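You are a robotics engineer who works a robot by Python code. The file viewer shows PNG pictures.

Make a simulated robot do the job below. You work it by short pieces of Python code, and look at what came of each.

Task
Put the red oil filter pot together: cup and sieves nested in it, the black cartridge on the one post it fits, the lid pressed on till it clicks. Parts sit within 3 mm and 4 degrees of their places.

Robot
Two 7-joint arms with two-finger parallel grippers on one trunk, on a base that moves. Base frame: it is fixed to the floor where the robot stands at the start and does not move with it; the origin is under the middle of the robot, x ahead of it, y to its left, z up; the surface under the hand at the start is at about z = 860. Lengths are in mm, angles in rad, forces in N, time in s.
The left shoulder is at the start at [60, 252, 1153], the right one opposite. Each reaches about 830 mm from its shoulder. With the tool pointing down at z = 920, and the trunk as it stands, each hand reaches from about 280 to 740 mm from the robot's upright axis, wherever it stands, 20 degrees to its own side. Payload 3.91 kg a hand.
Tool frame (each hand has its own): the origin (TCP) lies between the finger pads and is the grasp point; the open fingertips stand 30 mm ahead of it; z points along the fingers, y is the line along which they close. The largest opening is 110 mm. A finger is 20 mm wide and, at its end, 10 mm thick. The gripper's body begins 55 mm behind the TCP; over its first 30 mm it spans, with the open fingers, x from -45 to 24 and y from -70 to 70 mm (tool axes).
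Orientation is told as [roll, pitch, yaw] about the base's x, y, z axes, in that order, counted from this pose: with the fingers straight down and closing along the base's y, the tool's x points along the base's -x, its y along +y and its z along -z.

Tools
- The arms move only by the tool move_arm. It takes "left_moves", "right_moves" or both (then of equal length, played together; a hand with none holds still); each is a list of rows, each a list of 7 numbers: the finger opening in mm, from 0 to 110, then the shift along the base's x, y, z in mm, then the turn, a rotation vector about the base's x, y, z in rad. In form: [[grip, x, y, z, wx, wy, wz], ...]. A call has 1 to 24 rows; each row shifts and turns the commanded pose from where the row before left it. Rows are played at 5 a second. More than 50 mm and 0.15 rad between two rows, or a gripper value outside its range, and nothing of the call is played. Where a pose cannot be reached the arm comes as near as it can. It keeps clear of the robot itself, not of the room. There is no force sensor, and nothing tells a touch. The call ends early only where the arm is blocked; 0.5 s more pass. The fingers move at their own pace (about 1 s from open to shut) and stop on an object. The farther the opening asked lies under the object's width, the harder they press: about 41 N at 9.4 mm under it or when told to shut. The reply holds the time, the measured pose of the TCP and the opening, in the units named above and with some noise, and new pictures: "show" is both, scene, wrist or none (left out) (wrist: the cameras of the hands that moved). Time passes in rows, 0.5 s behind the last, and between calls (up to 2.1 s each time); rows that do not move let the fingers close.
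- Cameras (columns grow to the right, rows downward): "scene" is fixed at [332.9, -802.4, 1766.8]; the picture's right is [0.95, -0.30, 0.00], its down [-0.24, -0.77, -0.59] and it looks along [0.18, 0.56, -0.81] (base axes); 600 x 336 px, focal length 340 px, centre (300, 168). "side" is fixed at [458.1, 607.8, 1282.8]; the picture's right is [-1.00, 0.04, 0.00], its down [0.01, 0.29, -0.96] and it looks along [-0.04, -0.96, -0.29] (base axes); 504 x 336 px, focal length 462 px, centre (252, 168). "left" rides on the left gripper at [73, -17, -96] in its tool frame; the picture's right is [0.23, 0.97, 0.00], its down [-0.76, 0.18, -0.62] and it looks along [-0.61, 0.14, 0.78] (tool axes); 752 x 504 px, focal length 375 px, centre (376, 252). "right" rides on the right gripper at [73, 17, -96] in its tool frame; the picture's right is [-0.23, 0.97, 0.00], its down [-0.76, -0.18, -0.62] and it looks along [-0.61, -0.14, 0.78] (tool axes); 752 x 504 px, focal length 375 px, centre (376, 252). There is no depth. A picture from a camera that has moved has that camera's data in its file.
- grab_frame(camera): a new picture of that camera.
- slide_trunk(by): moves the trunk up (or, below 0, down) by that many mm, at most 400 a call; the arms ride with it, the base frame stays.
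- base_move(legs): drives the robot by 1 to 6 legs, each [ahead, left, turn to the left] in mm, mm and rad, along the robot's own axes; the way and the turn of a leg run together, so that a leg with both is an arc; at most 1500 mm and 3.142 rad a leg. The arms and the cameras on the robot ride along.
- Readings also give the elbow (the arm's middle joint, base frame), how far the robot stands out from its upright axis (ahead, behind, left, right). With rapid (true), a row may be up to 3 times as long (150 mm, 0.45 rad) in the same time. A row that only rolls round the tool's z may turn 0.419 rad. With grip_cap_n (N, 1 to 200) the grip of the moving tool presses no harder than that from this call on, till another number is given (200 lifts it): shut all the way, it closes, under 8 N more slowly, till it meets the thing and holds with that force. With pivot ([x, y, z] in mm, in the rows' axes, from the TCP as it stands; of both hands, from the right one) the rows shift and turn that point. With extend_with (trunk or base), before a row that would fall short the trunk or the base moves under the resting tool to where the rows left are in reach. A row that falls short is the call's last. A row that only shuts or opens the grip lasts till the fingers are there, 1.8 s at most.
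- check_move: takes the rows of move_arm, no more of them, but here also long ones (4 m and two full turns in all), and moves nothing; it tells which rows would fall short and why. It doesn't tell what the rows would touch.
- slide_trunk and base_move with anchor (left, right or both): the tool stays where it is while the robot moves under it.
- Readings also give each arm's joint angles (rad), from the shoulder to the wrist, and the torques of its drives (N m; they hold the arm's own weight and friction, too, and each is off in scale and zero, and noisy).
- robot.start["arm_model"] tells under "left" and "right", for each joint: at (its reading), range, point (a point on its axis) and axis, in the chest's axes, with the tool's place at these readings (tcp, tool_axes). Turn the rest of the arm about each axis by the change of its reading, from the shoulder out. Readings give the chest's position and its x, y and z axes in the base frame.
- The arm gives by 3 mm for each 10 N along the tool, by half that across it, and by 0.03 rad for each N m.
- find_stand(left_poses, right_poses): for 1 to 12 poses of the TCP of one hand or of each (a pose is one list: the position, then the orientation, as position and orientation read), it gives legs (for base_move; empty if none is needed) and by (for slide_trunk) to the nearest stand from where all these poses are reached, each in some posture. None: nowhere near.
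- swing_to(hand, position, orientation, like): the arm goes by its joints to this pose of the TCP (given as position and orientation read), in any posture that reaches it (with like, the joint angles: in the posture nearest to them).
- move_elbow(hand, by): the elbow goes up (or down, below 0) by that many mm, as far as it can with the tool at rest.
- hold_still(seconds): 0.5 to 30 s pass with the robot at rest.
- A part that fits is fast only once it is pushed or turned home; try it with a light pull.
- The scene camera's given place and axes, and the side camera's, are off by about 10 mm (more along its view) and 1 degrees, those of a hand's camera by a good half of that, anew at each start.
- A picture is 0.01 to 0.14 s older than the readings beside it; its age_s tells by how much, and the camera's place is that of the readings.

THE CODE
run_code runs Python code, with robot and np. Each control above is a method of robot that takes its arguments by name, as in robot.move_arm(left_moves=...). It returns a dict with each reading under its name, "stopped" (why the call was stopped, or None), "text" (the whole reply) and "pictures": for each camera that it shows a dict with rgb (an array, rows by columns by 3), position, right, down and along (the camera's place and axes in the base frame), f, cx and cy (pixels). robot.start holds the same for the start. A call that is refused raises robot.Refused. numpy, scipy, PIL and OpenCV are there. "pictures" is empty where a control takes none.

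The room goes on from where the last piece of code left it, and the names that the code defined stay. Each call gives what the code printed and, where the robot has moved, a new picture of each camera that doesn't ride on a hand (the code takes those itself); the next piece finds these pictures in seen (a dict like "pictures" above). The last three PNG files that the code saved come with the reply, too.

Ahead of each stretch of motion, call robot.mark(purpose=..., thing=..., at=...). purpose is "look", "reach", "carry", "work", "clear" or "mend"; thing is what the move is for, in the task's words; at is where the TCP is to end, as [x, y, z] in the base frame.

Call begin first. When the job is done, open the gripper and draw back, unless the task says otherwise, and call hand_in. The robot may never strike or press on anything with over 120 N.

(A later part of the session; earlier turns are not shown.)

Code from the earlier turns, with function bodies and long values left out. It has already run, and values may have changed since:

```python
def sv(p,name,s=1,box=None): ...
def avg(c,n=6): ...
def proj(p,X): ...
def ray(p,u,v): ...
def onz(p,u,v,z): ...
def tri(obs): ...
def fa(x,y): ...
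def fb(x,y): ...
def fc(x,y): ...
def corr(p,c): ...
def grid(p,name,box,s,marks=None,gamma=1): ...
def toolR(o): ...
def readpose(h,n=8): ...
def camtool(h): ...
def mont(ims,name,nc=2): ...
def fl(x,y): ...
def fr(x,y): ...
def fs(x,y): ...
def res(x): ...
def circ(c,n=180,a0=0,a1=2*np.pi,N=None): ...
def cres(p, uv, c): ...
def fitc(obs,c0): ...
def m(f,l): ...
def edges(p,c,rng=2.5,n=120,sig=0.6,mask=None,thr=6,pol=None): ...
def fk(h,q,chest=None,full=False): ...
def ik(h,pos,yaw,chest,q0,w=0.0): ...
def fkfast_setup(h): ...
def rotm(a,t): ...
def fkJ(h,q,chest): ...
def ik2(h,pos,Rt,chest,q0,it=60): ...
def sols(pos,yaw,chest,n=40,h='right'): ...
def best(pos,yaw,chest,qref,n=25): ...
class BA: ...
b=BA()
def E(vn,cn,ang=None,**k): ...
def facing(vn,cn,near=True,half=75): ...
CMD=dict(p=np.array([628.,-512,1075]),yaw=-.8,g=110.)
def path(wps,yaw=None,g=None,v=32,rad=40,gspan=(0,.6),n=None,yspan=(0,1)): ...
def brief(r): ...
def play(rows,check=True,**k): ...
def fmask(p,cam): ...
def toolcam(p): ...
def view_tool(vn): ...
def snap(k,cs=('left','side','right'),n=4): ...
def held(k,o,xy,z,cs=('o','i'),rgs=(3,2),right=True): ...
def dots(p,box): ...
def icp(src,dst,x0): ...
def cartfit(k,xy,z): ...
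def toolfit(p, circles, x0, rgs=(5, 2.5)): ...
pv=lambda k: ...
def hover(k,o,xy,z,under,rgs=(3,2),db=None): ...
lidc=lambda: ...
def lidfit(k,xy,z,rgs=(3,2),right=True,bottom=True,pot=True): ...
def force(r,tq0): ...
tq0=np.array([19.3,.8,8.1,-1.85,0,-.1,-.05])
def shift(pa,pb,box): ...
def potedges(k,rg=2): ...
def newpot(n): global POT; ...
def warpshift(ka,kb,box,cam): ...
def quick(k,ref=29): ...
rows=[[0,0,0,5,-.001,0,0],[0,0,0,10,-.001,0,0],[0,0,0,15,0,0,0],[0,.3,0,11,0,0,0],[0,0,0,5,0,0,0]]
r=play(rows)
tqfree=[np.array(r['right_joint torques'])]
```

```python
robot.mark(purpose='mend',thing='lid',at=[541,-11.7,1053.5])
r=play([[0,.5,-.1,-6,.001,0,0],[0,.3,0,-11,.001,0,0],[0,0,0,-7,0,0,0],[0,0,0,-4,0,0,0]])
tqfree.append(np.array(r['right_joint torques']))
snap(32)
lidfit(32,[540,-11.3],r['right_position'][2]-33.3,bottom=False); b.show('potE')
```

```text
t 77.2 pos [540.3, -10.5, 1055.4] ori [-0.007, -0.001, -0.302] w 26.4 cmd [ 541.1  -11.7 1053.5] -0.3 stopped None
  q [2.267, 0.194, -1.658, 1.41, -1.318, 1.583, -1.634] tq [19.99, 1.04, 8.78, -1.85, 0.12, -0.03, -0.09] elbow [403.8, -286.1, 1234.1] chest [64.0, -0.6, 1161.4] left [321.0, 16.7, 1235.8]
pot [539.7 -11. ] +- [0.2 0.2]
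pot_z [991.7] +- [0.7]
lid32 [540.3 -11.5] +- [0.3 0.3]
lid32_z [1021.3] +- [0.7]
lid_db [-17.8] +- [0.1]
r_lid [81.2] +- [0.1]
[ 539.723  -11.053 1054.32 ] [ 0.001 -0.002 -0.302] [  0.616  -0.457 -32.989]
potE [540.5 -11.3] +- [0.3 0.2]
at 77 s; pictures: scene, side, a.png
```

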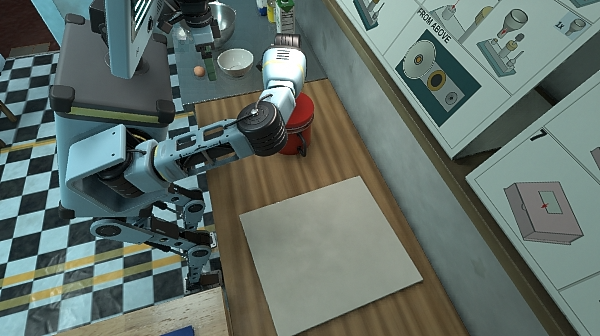

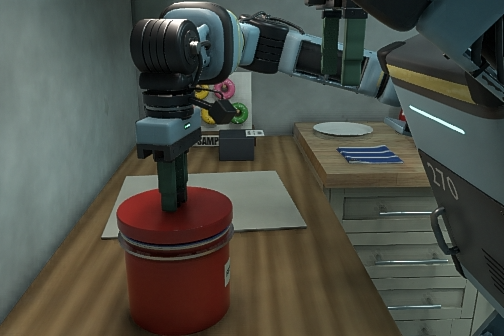

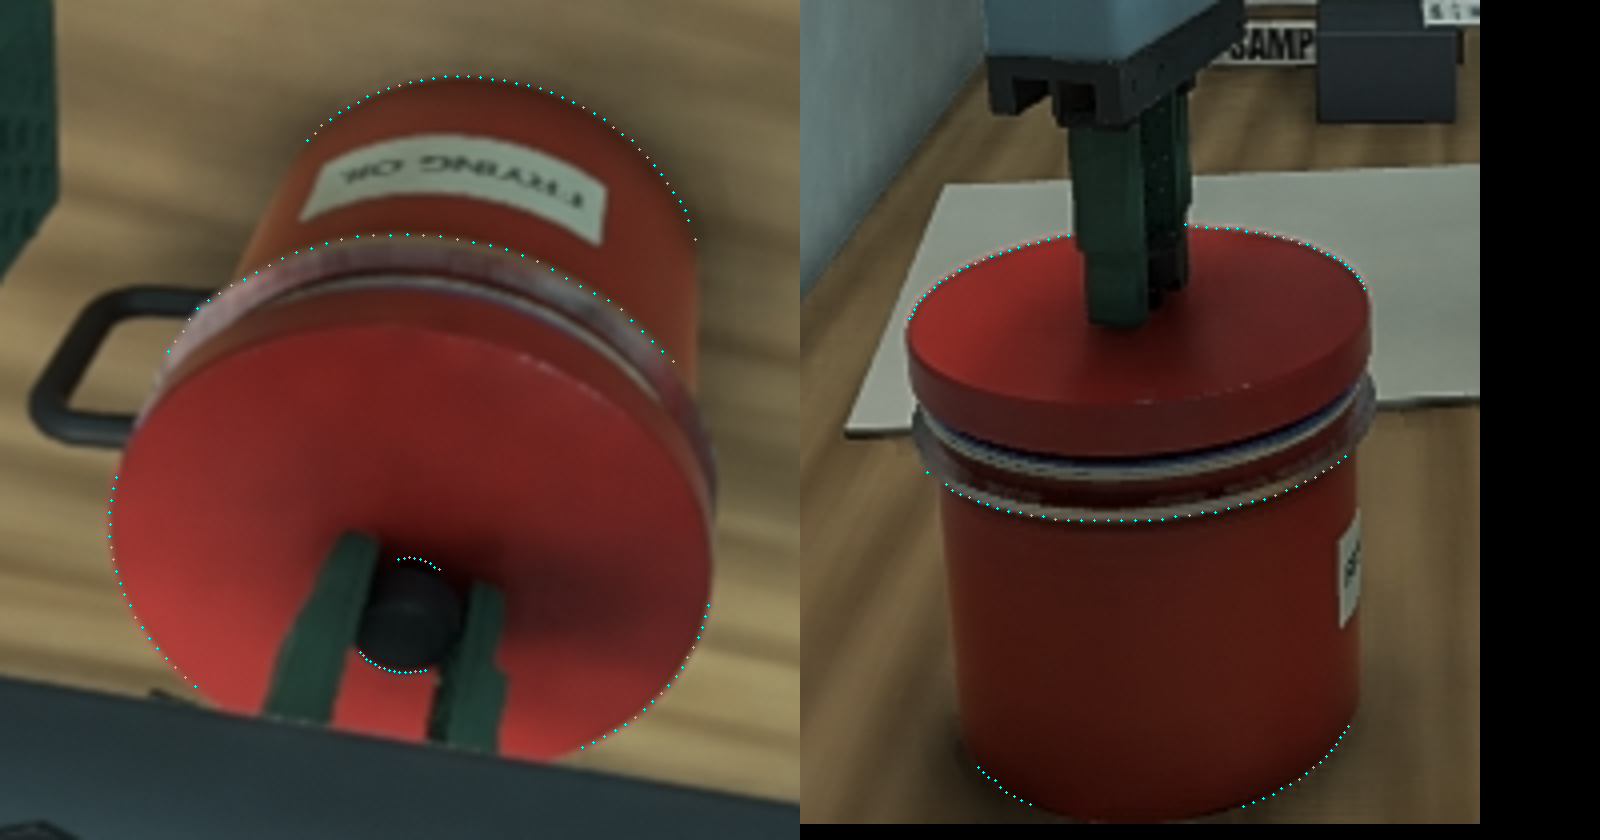

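```python
robot.mark(purpose='work',thing='lid',at=[541.1,-11.6,1034])
r=play([[0,0,.1,-4,0,0,0],[0,0,0,-7,0,0,0],[0,0,0,-5,0,0,0],[0,0,0,-3,0,0,0],[0,0,0,-1.8,0,0,0]])
tq0=(np.mean(tqfree,0)+tq0)/2
print('force by hand',force(r,tq0))
quick(33)
lidfit(33,[540.4,-11.3],1001.8,bottom=False); b.show('potE','lid29_z','lid25_z')
```

```text
t 78.7 pos [541.5, -12.2, 1035.9] ori [0.002, -0.001, -0.302] w 26.4 cmd [ 541.1  -11.6 1032.7] -0.3 stopped None
  q [2.238, 0.202, -1.67, 1.428, -1.346, 1.55, -1.627] tq [17.73, 0.71, 6.73, -0.97, -0.07, -0.06, 0.01] elbow [404.9, -288.0, 1224.8] chest [62.8, 0.0, 1161.8] left [320.3, 16.7, 1235.8]
force by hand [-1.3 -0.7 -3.8]
  side px shifts: lid far edge (0.998, array([ 0.089, -1.004], dtype=float32)) lid left (0.989, array([ 0.211, -1.147], dtype=float32)) pot label (0.955, array([-0.346, -0.359], dtype=float32)) pot bottom (0.977, array([-0.24 , -0.286], dtype=float32))
pot [539.6 -11. ] +- [0.2 0.2]
pot_z [991.8] +- [0.7]
lid33 [541.  -11.9] +- [0.3 0.3]
lid33_z [1002.9] +- [0.7]
lid_db [-17.8] +- [0.1]
r_lid [81.2] +- [0.1]
[ 540.387  -11.52  1035.833] [ 0.001 -0.003 -0.302] [  0.609  -0.398 -32.941]
potE [540.5 -11.5] +- [0.2 0.2]
lid29_z [1001.6] +- [0.7]
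lid25_z [1001.7] +- [0.7]
at 79 s; pictures: scene, side, a.png
```

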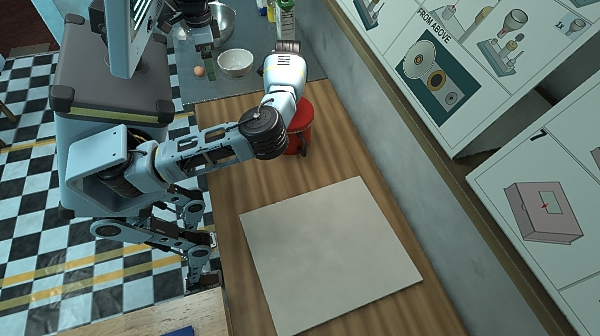

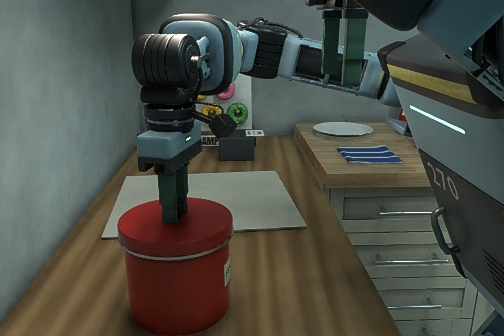

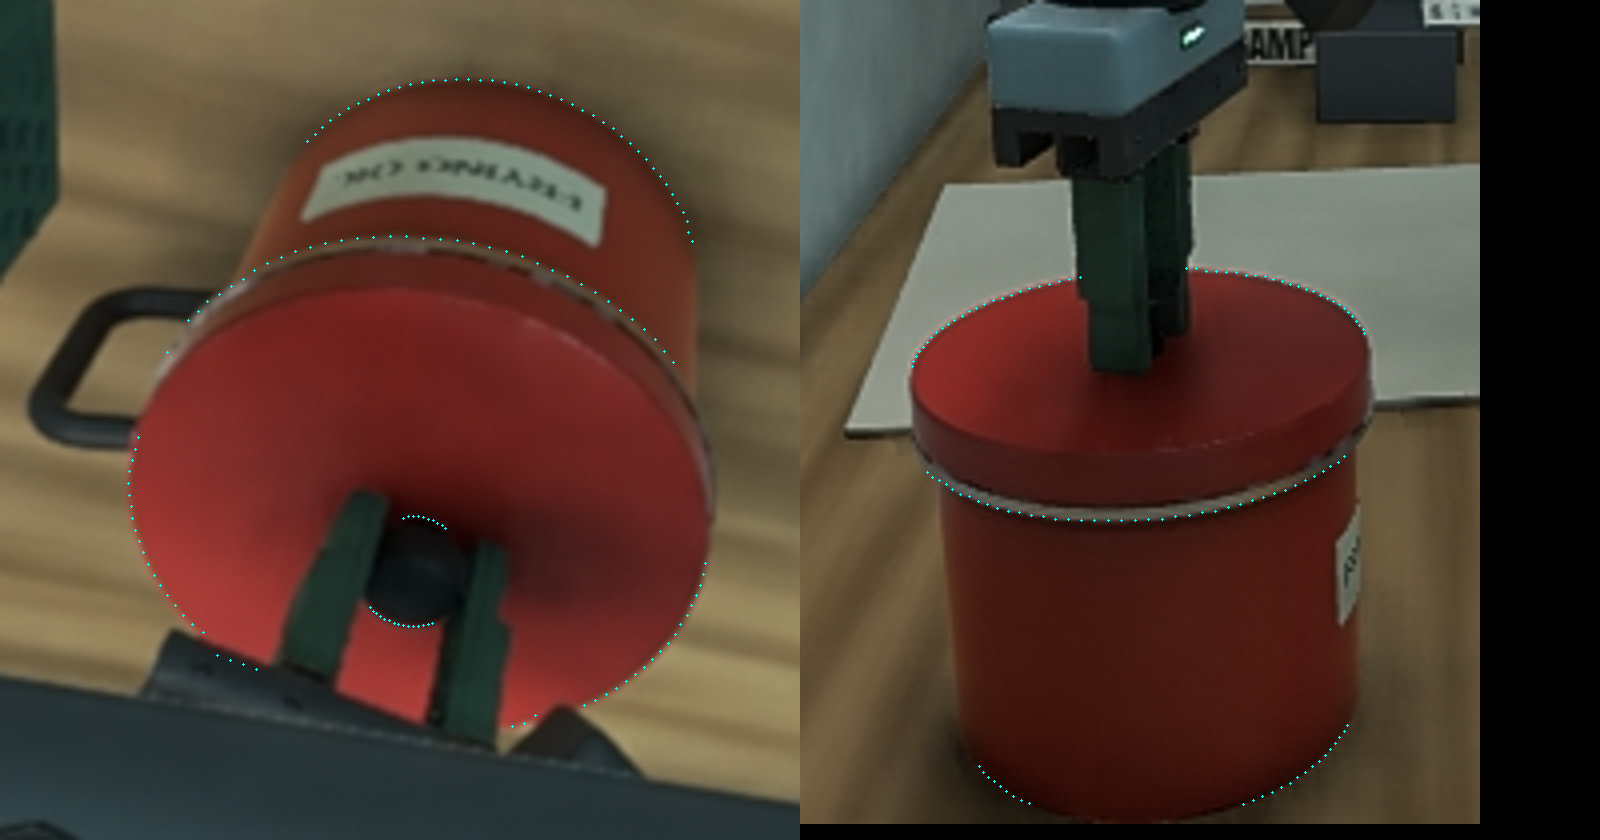

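```python
robot.mark(purpose='work',thing='lid',at=[541.1,-11.6,1034])
r=play([[0,0,0,-2.5,0,0,0],[0,0,0,-3,0,0,0],[0,0,0,-3,0,0,0],[0,0,0,-2.5,0,0,0]])
print('force by hand',force(r,tq0))
quick(34,33)
b.par['v_left34']['s'][3:]=1.5
newpot('potF')
b.eobs=[o for o in b.eobs if not(o[0][-2:]=='33' and o[1][:4]=='potE')]; potedges(33)
lidfit(34,[540.8,-11.8],1001.6,bottom=False); b.show('potF','lid33','lid33_z','lid29_z','lid25_z')
```

```text
t 80.0 pos [540.2, -12.0, 1035.2] ori [0.003, -0.003, -0.302] w 26.4 cmd [ 541.1  -11.6 1021.7] -0.3 stopped None
  q [2.229, 0.199, -1.682, 1.424, -1.346, 1.538, -1.63] tq [8.36, -1.74, 0.71, 0.28, 0.18, -0.27, 0.02] elbow [407.4, -289.8, 1226.7] chest [61.0, 0.1, 1165.9] left [318.8, 16.3, 1235.5]
force by hand [ -0.7   2.3 -24.2]
  side px shifts: lid far edge (0.984, array([0.282, 0.894], dtype=float32)) lid left (0.99, array([0.217, 0.69 ], dtype=float32)) pot label (0.998, array([ 0.006, -0.005], dtype=float32)) pot bottom (0.996, array([0.026, 0.053], dtype=float32))
pot [539.6 -11. ] +- [0.2 0.2]
pot_z [991.8] +- [0.7]
lid34 [540.9 -11.6] +- [0.3 0.3]
lid34_z [1001.7] +- [0.7]
lid_db [-17.8] +- [0.1]
r_lid [81.2] +- [0.1]
[ 540.238  -11.279 1034.58 ] [ 0.001 -0.006 -0.301] [  0.677  -0.371 -32.924]
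potF [540.7 -11.6] +- [0.3 0.2]
lid33 [541.1 -12. ] +- [0.3 0.3]
lid33_z [1002.9] +- [0.7]
lid29_z [1001.6] +- [0.7]
lid25_z [1001.8] +- [0.7]
at 80 s; pictures: scene, side, a.png
```

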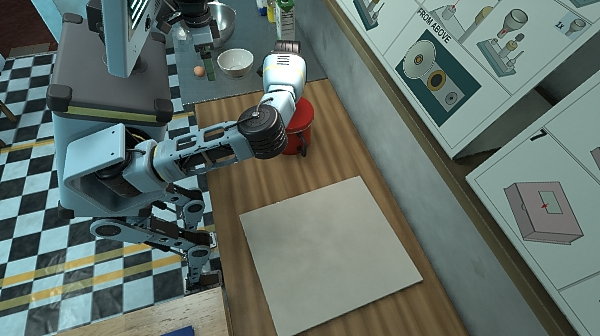

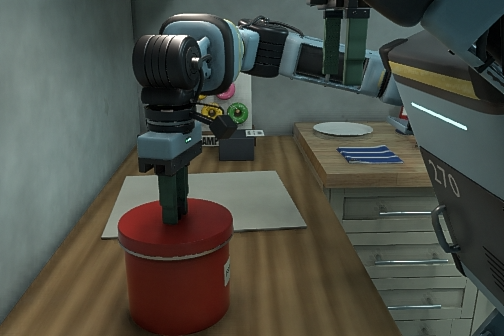

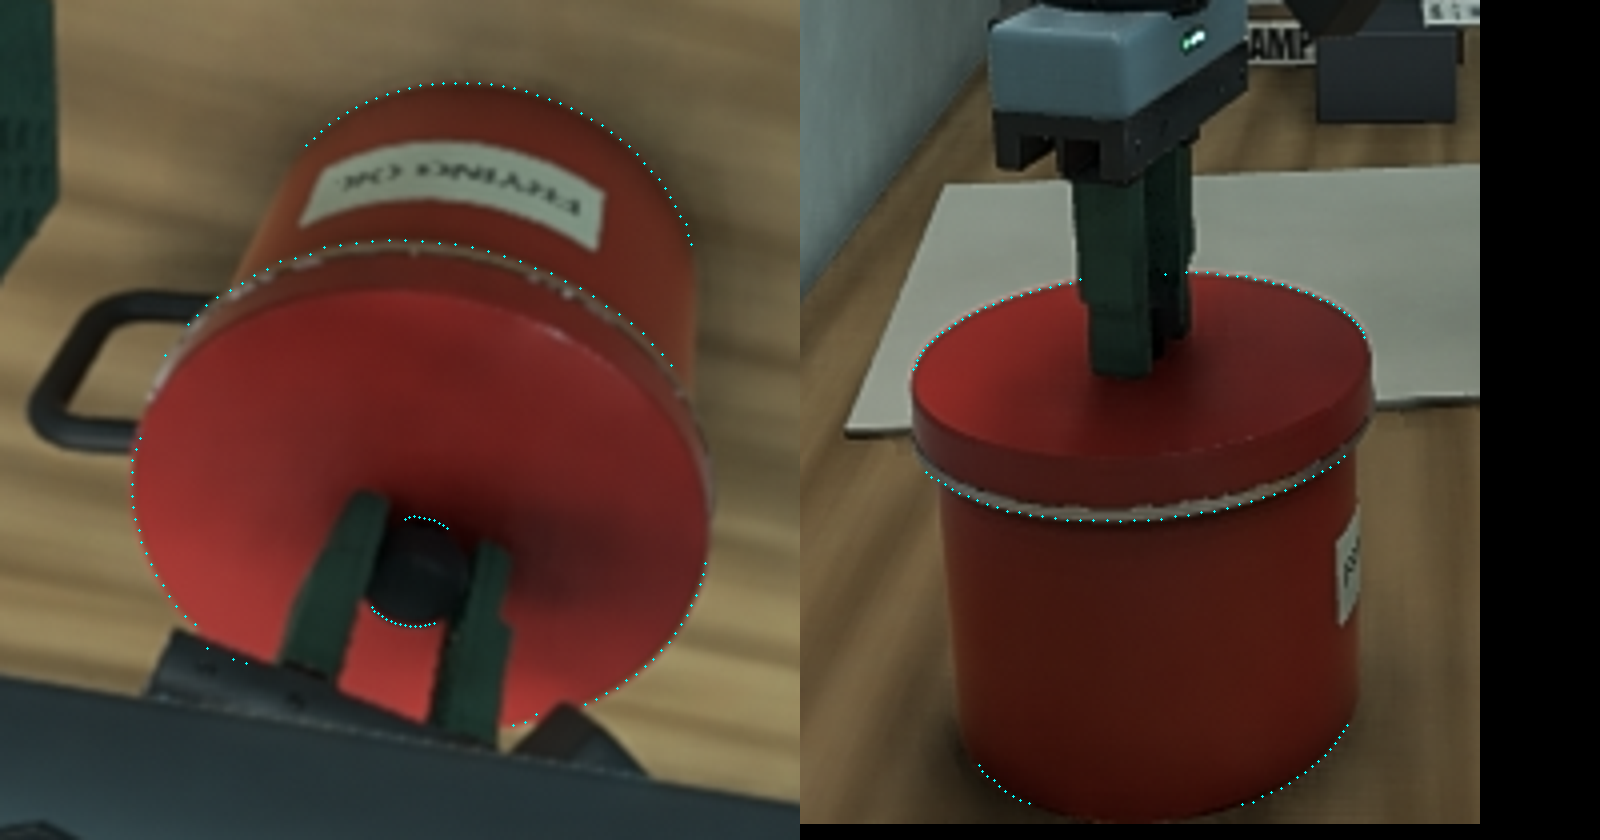

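```python
robot.mark(purpose='work',thing='lid',at=[541.1,-11.6,1034])
r=play([[0,0,0,d,0,0,0] for d in (1.5,2,2,2,2,1.3,1)])
print('force by hand',force(r,tq0))
quick(35,34)
```

```text
t 81.6 pos [540.3, -12.0, 1035.2] ori [0.003, -0.003, -0.302] w 26.4 cmd [ 541.1  -11.6 1033.5] -0.3 stopped None
  q [2.231, 0.201, -1.681, 1.431, -1.346, 1.539, -1.625] tq [19.57, 0.78, 8.4, -1.46, 0.08, 0.06, -0.05] elbow [407.4, -289.8, 1226.7] chest [62.8, 0.5, 1163.5] left [321.2, 16.9, 1236.3]
force by hand [-1.3 -0.3  0.6]
  side px shifts: lid far edge (1.0, array([ 0.033, -0.002], dtype=float32)) lid left (0.999, array([-0.053,  0.033], dtype=float32)) pot label (0.999, array([-0.008, -0.016], dtype=float32)) pot bottom (0.997, array([-0.017, -0.015], dtype=float32))
at 82 s; pictures: scene, side
```

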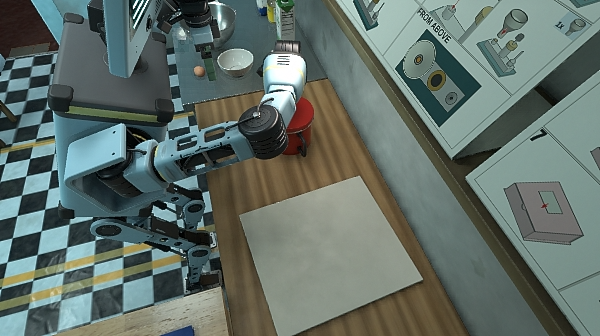

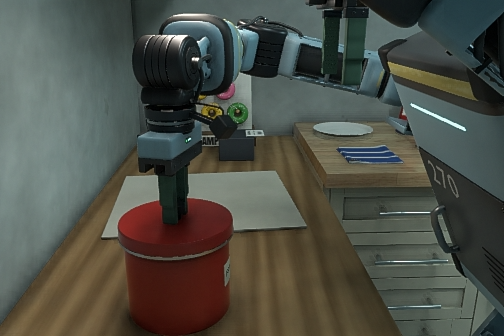

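```python
robot.mark(purpose='work',thing='lid',at=[541.1,-11.6,1035.5])
r=play([[0,0,0,1,0,0,0],[0,0,0,1,0,0,0]])
print('force by hand',force(r,tq0))
quick(36,34)
mont([b.draw('side%d'%k,None,(112,205,242,270),10,[],.6) for k in (30,36)],'b.png',1)
```

```text
t 82.1 pos [540.3, -12.0, 1035.2] ori [0.003, -0.001, -0.302] w 26.4 cmd [ 541.1  -11.6 1035.5] -0.3 stopped None
  q [2.231, 0.201, -1.679, 1.431, -1.346, 1.539, -1.625] tq [19.11, 0.12, 8.19, -2.14, -0.02, 0.06, -0.04] elbow [407.4, -289.8, 1226.7] chest [62.8, 0.5, 1163.6] left [321.2, 16.9, 1236.3]
force by hand [ 0.7  1.5 -0.9]
  side px shifts: lid far edge (1.0, array([0.045, 0.009], dtype=float32)) lid left (1.0, array([-0.03 ,  0.014], dtype=float32)) pot label (0.999, array([-0.029,  0.   ], dtype=float32)) pot bottom (0.997, array([-0.029, -0.039], dtype=float32))
at 82 s; pictures: scene, side, b.png
```

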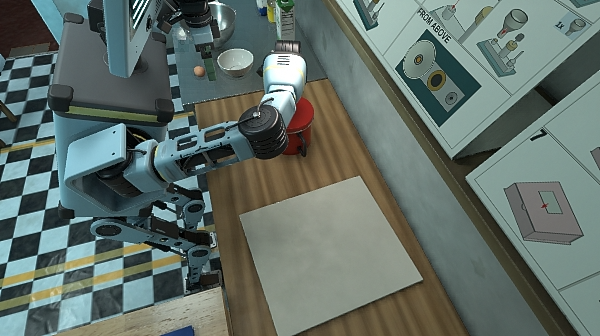

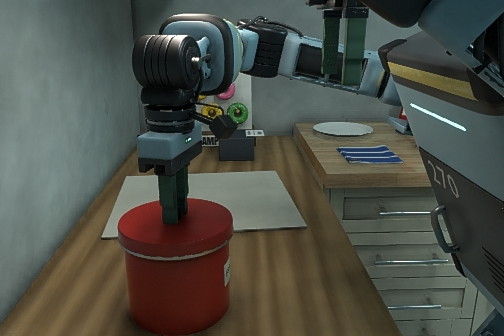

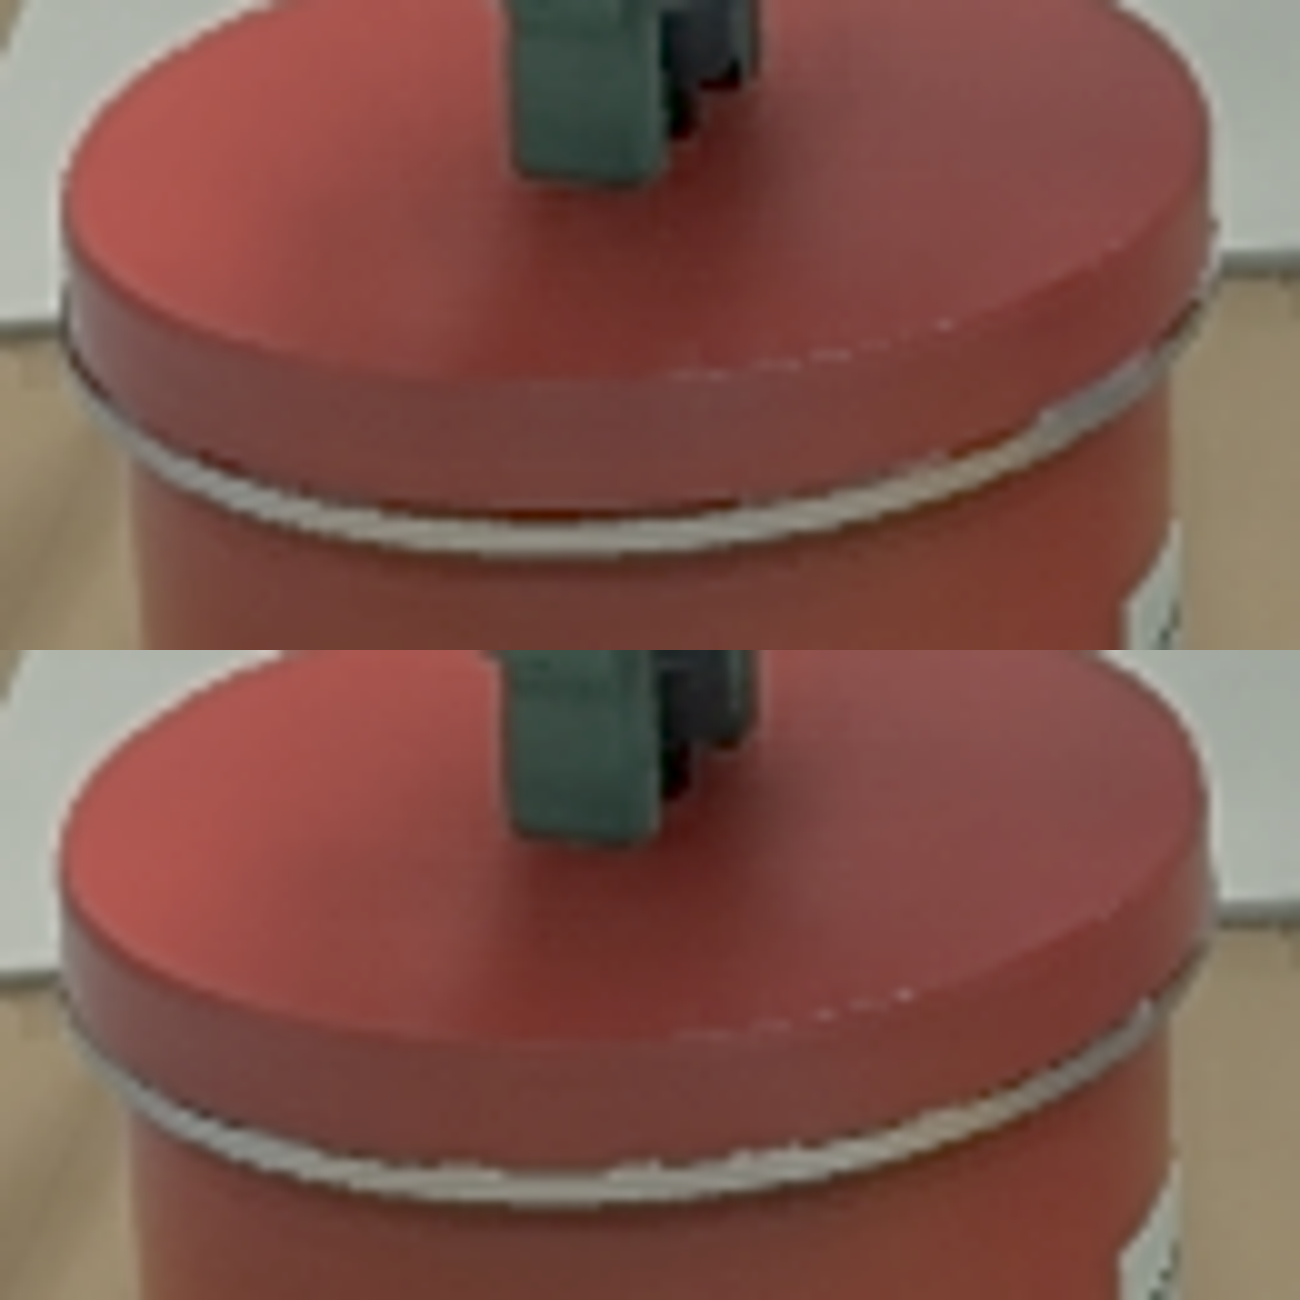

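```python
robot.mark(purpose='work',thing='lid',at=[541.1,-11.6,1037])
r=play([[0,0,0,.8,0,0,0],[0,0,0,.7,0,0,0]])
print('force by hand',force(r,tq0))
quick(37,34)
```

```text
t 82.7 pos [540.3, -12.0, 1035.3] ori [0.002, -0.001, -0.302] w 26.4 cmd [ 541.1  -11.6 1037. ] -0.3 stopped None
  q [2.231, 0.201, -1.679, 1.429, -1.346, 1.541, -1.625] tq [21.35, 0.93, 9.46, -2.45, -0.14, 0.15, -0.06] elbow [407.4, -289.8, 1226.7] chest [63.1, 0.5, 1163.5] left [321.5, 16.9, 1236.1]
force by hand [0.6 0.3 3.9]
  side px shifts: lid far edge (0.999, array([ 0.032, -0.007], dtype=float32)) lid left (0.999, array([-0.052,  0.054], dtype=float32)) pot label (0.999, array([-0.008, -0.016], dtype=float32)) pot bottom (0.997, array([-0.044, -0.025], dtype=float32))
at 83 s; pictures: scene, side
```

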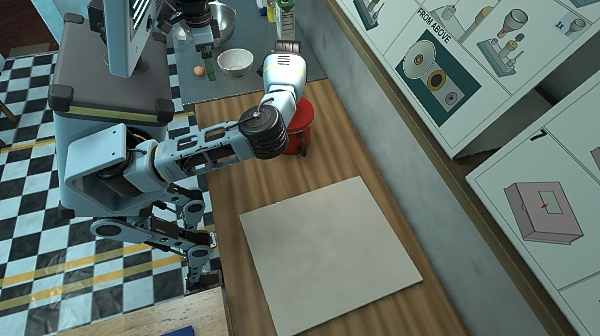

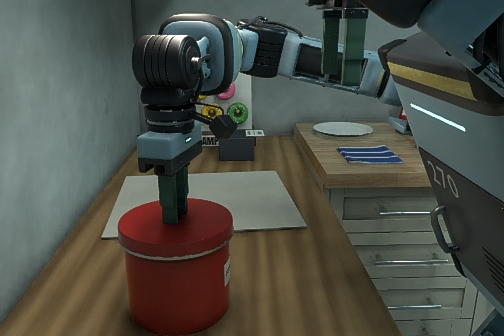

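```python
robot.mark(purpose='clear',thing='lid',at=[480,-230,1150])
r=play([[0,0,0,-1.5,0,0,0],[0,0,0,-1.2,0,0,0],[60,0,0,0,0,0,0]],check=False)
if r['right_width']>45:
    rows=path([[541.1,-11.6,1115],[480,-230,1150]],g=80,v=32,rad=45,gspan=(.3,.9))
    r=play(rows)
    snap(38,('left','side','right','scene'),6)
    newpot('potG')
    lidfit(38,[540.8,-11.6],1001.7,bottom=False,right=False); b.show('potG','lid34','lid34_z')
    a=b.views['side34'][1]; c=b.views['side38'][1]
    print('lid far edge',shift(a,c,(205,193,232,214)),'lid near edge/band',shift(a,c,(125,236,230,266)),'pot label',shift(a,c,(214,262,240,296)))
    mont([b.draw('side38',None,(105,180,250,336),6,[],.7),b.draw('scene38',None,(250,85,330,170),10,[],.8)],'b.png',2)
```

```text
t 83.6 pos [540.9, -11.0, 1034.6] ori [0.003, -0.001, -0.302] w 59.6 cmd [ 541.1  -11.6 1034.3] -0.3 stopped None
  q [2.229, 0.199, -1.679, 1.426, -1.346, 1.539, -1.627] tq [19.05, 0.21, 7.51, -1.34, 0.11, 0.03, 0.01] elbow [406.9, -286.7, 1227.3] chest [63.1, 0.8, 1163.6] left [321.5, 17.2, 1235.9]
t 86.9 pos [478.6, -230.9, 1148.0] ori [0.002, 0.001, -0.299] w 85.5 cmd [ 480. -230. 1150.] -0.3 stopped None
  q [2.459, 0.819, -1.576, 1.824, -1.189, 1.798, -1.792] tq [15.1, -3.2, 7.72, -2.25, 0.07, -0.05, -0.04] elbow [307.9, -476.6, 1257.5] chest [64.4, 0.6, 1160.3] left [321.4, 17.0, 1235.9]
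pot [539.6 -11. ] +- [0.2 0.2]
pot_z [991.8] +- [0.7]
lid38 [540.9 -11.7] +- [0.3 0.3]
lid38_z [1001.7] +- [0.7]
lid_db [-17.8] +- [0.1]
r_lid [81.2] +- [0.1]
potG [540.6 -11.6] +- [0.3 0.2]
lid34 [540.9 -11.6] +- [0.3 0.3]
lid34_z [1001.7] +- [0.7]
lid far edge (0.997, array([0.037, 0.08 ], dtype=float32)) lid near edge/band (0.659, array([0.058, 0.092], dtype=float32)) pot label (0.983, array([ 0.017, -0.048], dtype=float32))
at 87 s; pictures: scene, side, a.png, b.png
```

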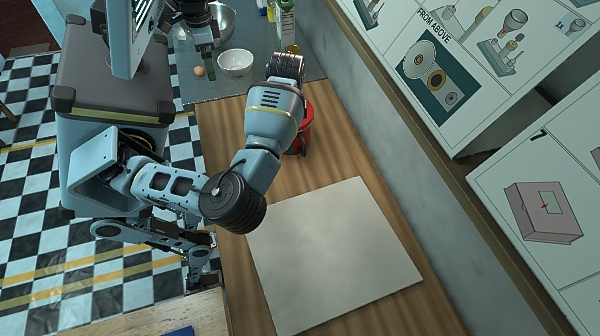

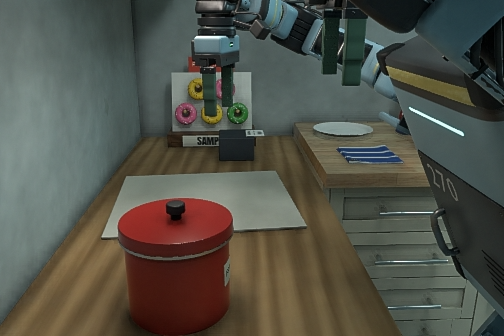

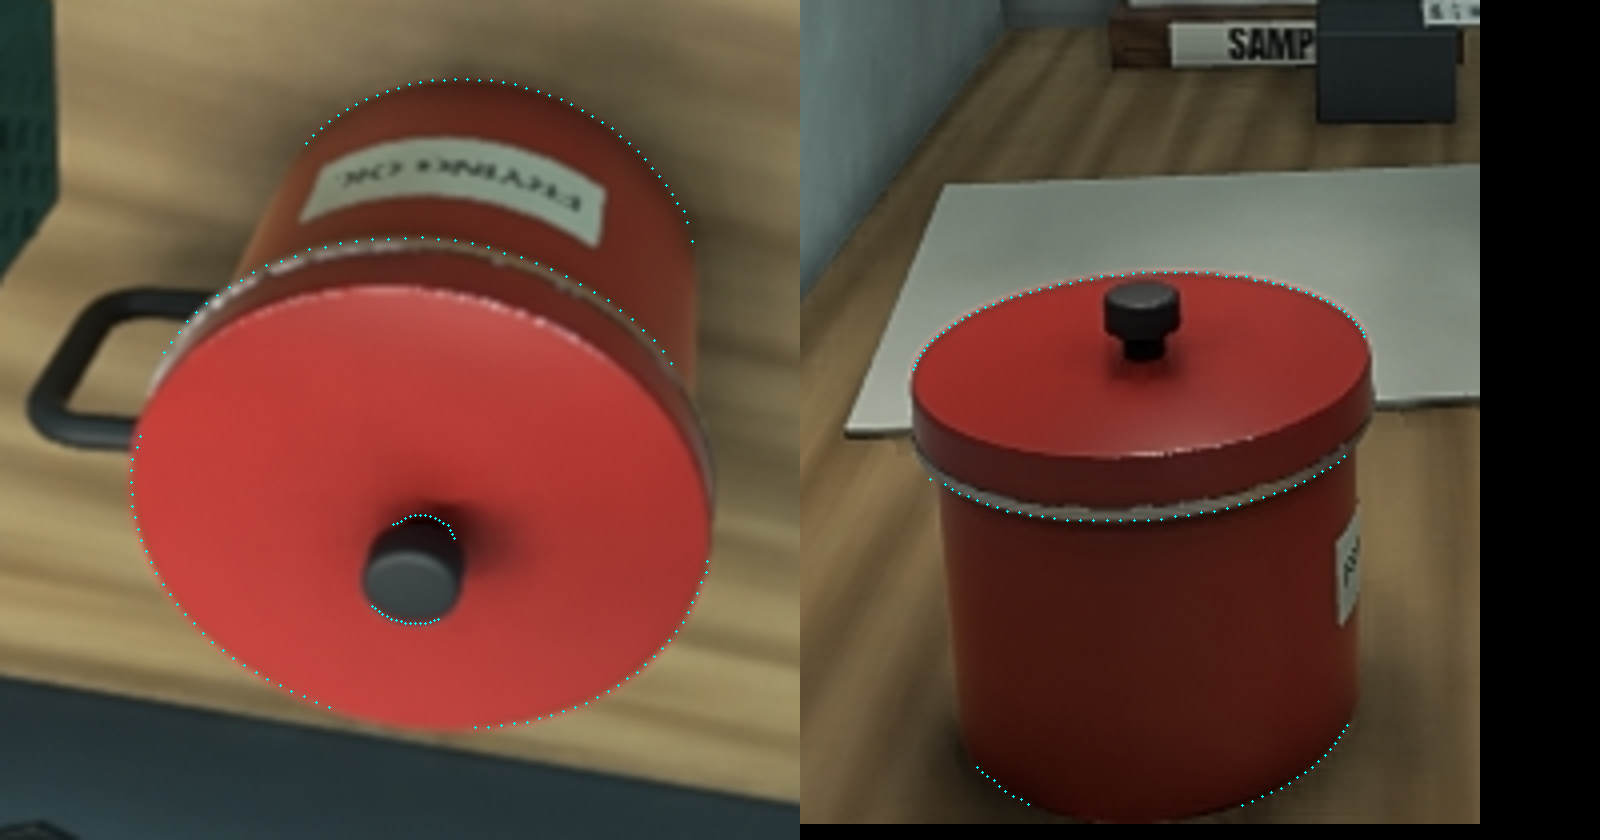

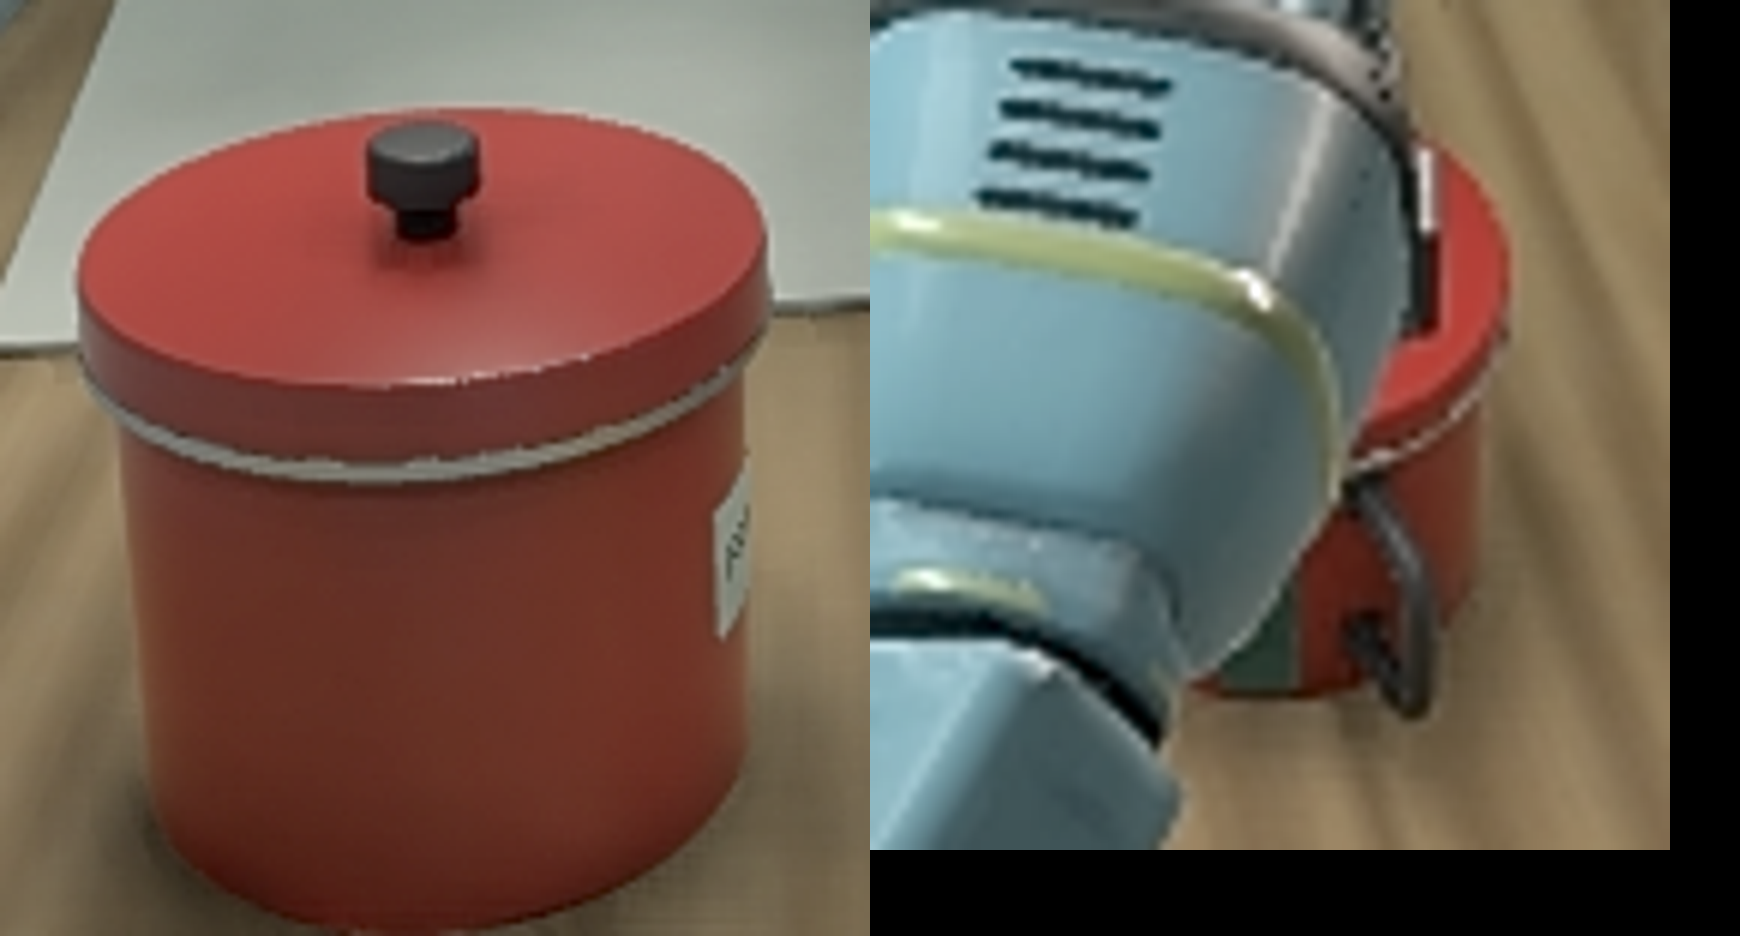

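Request:
hand_in()

```text
Handed in.
```

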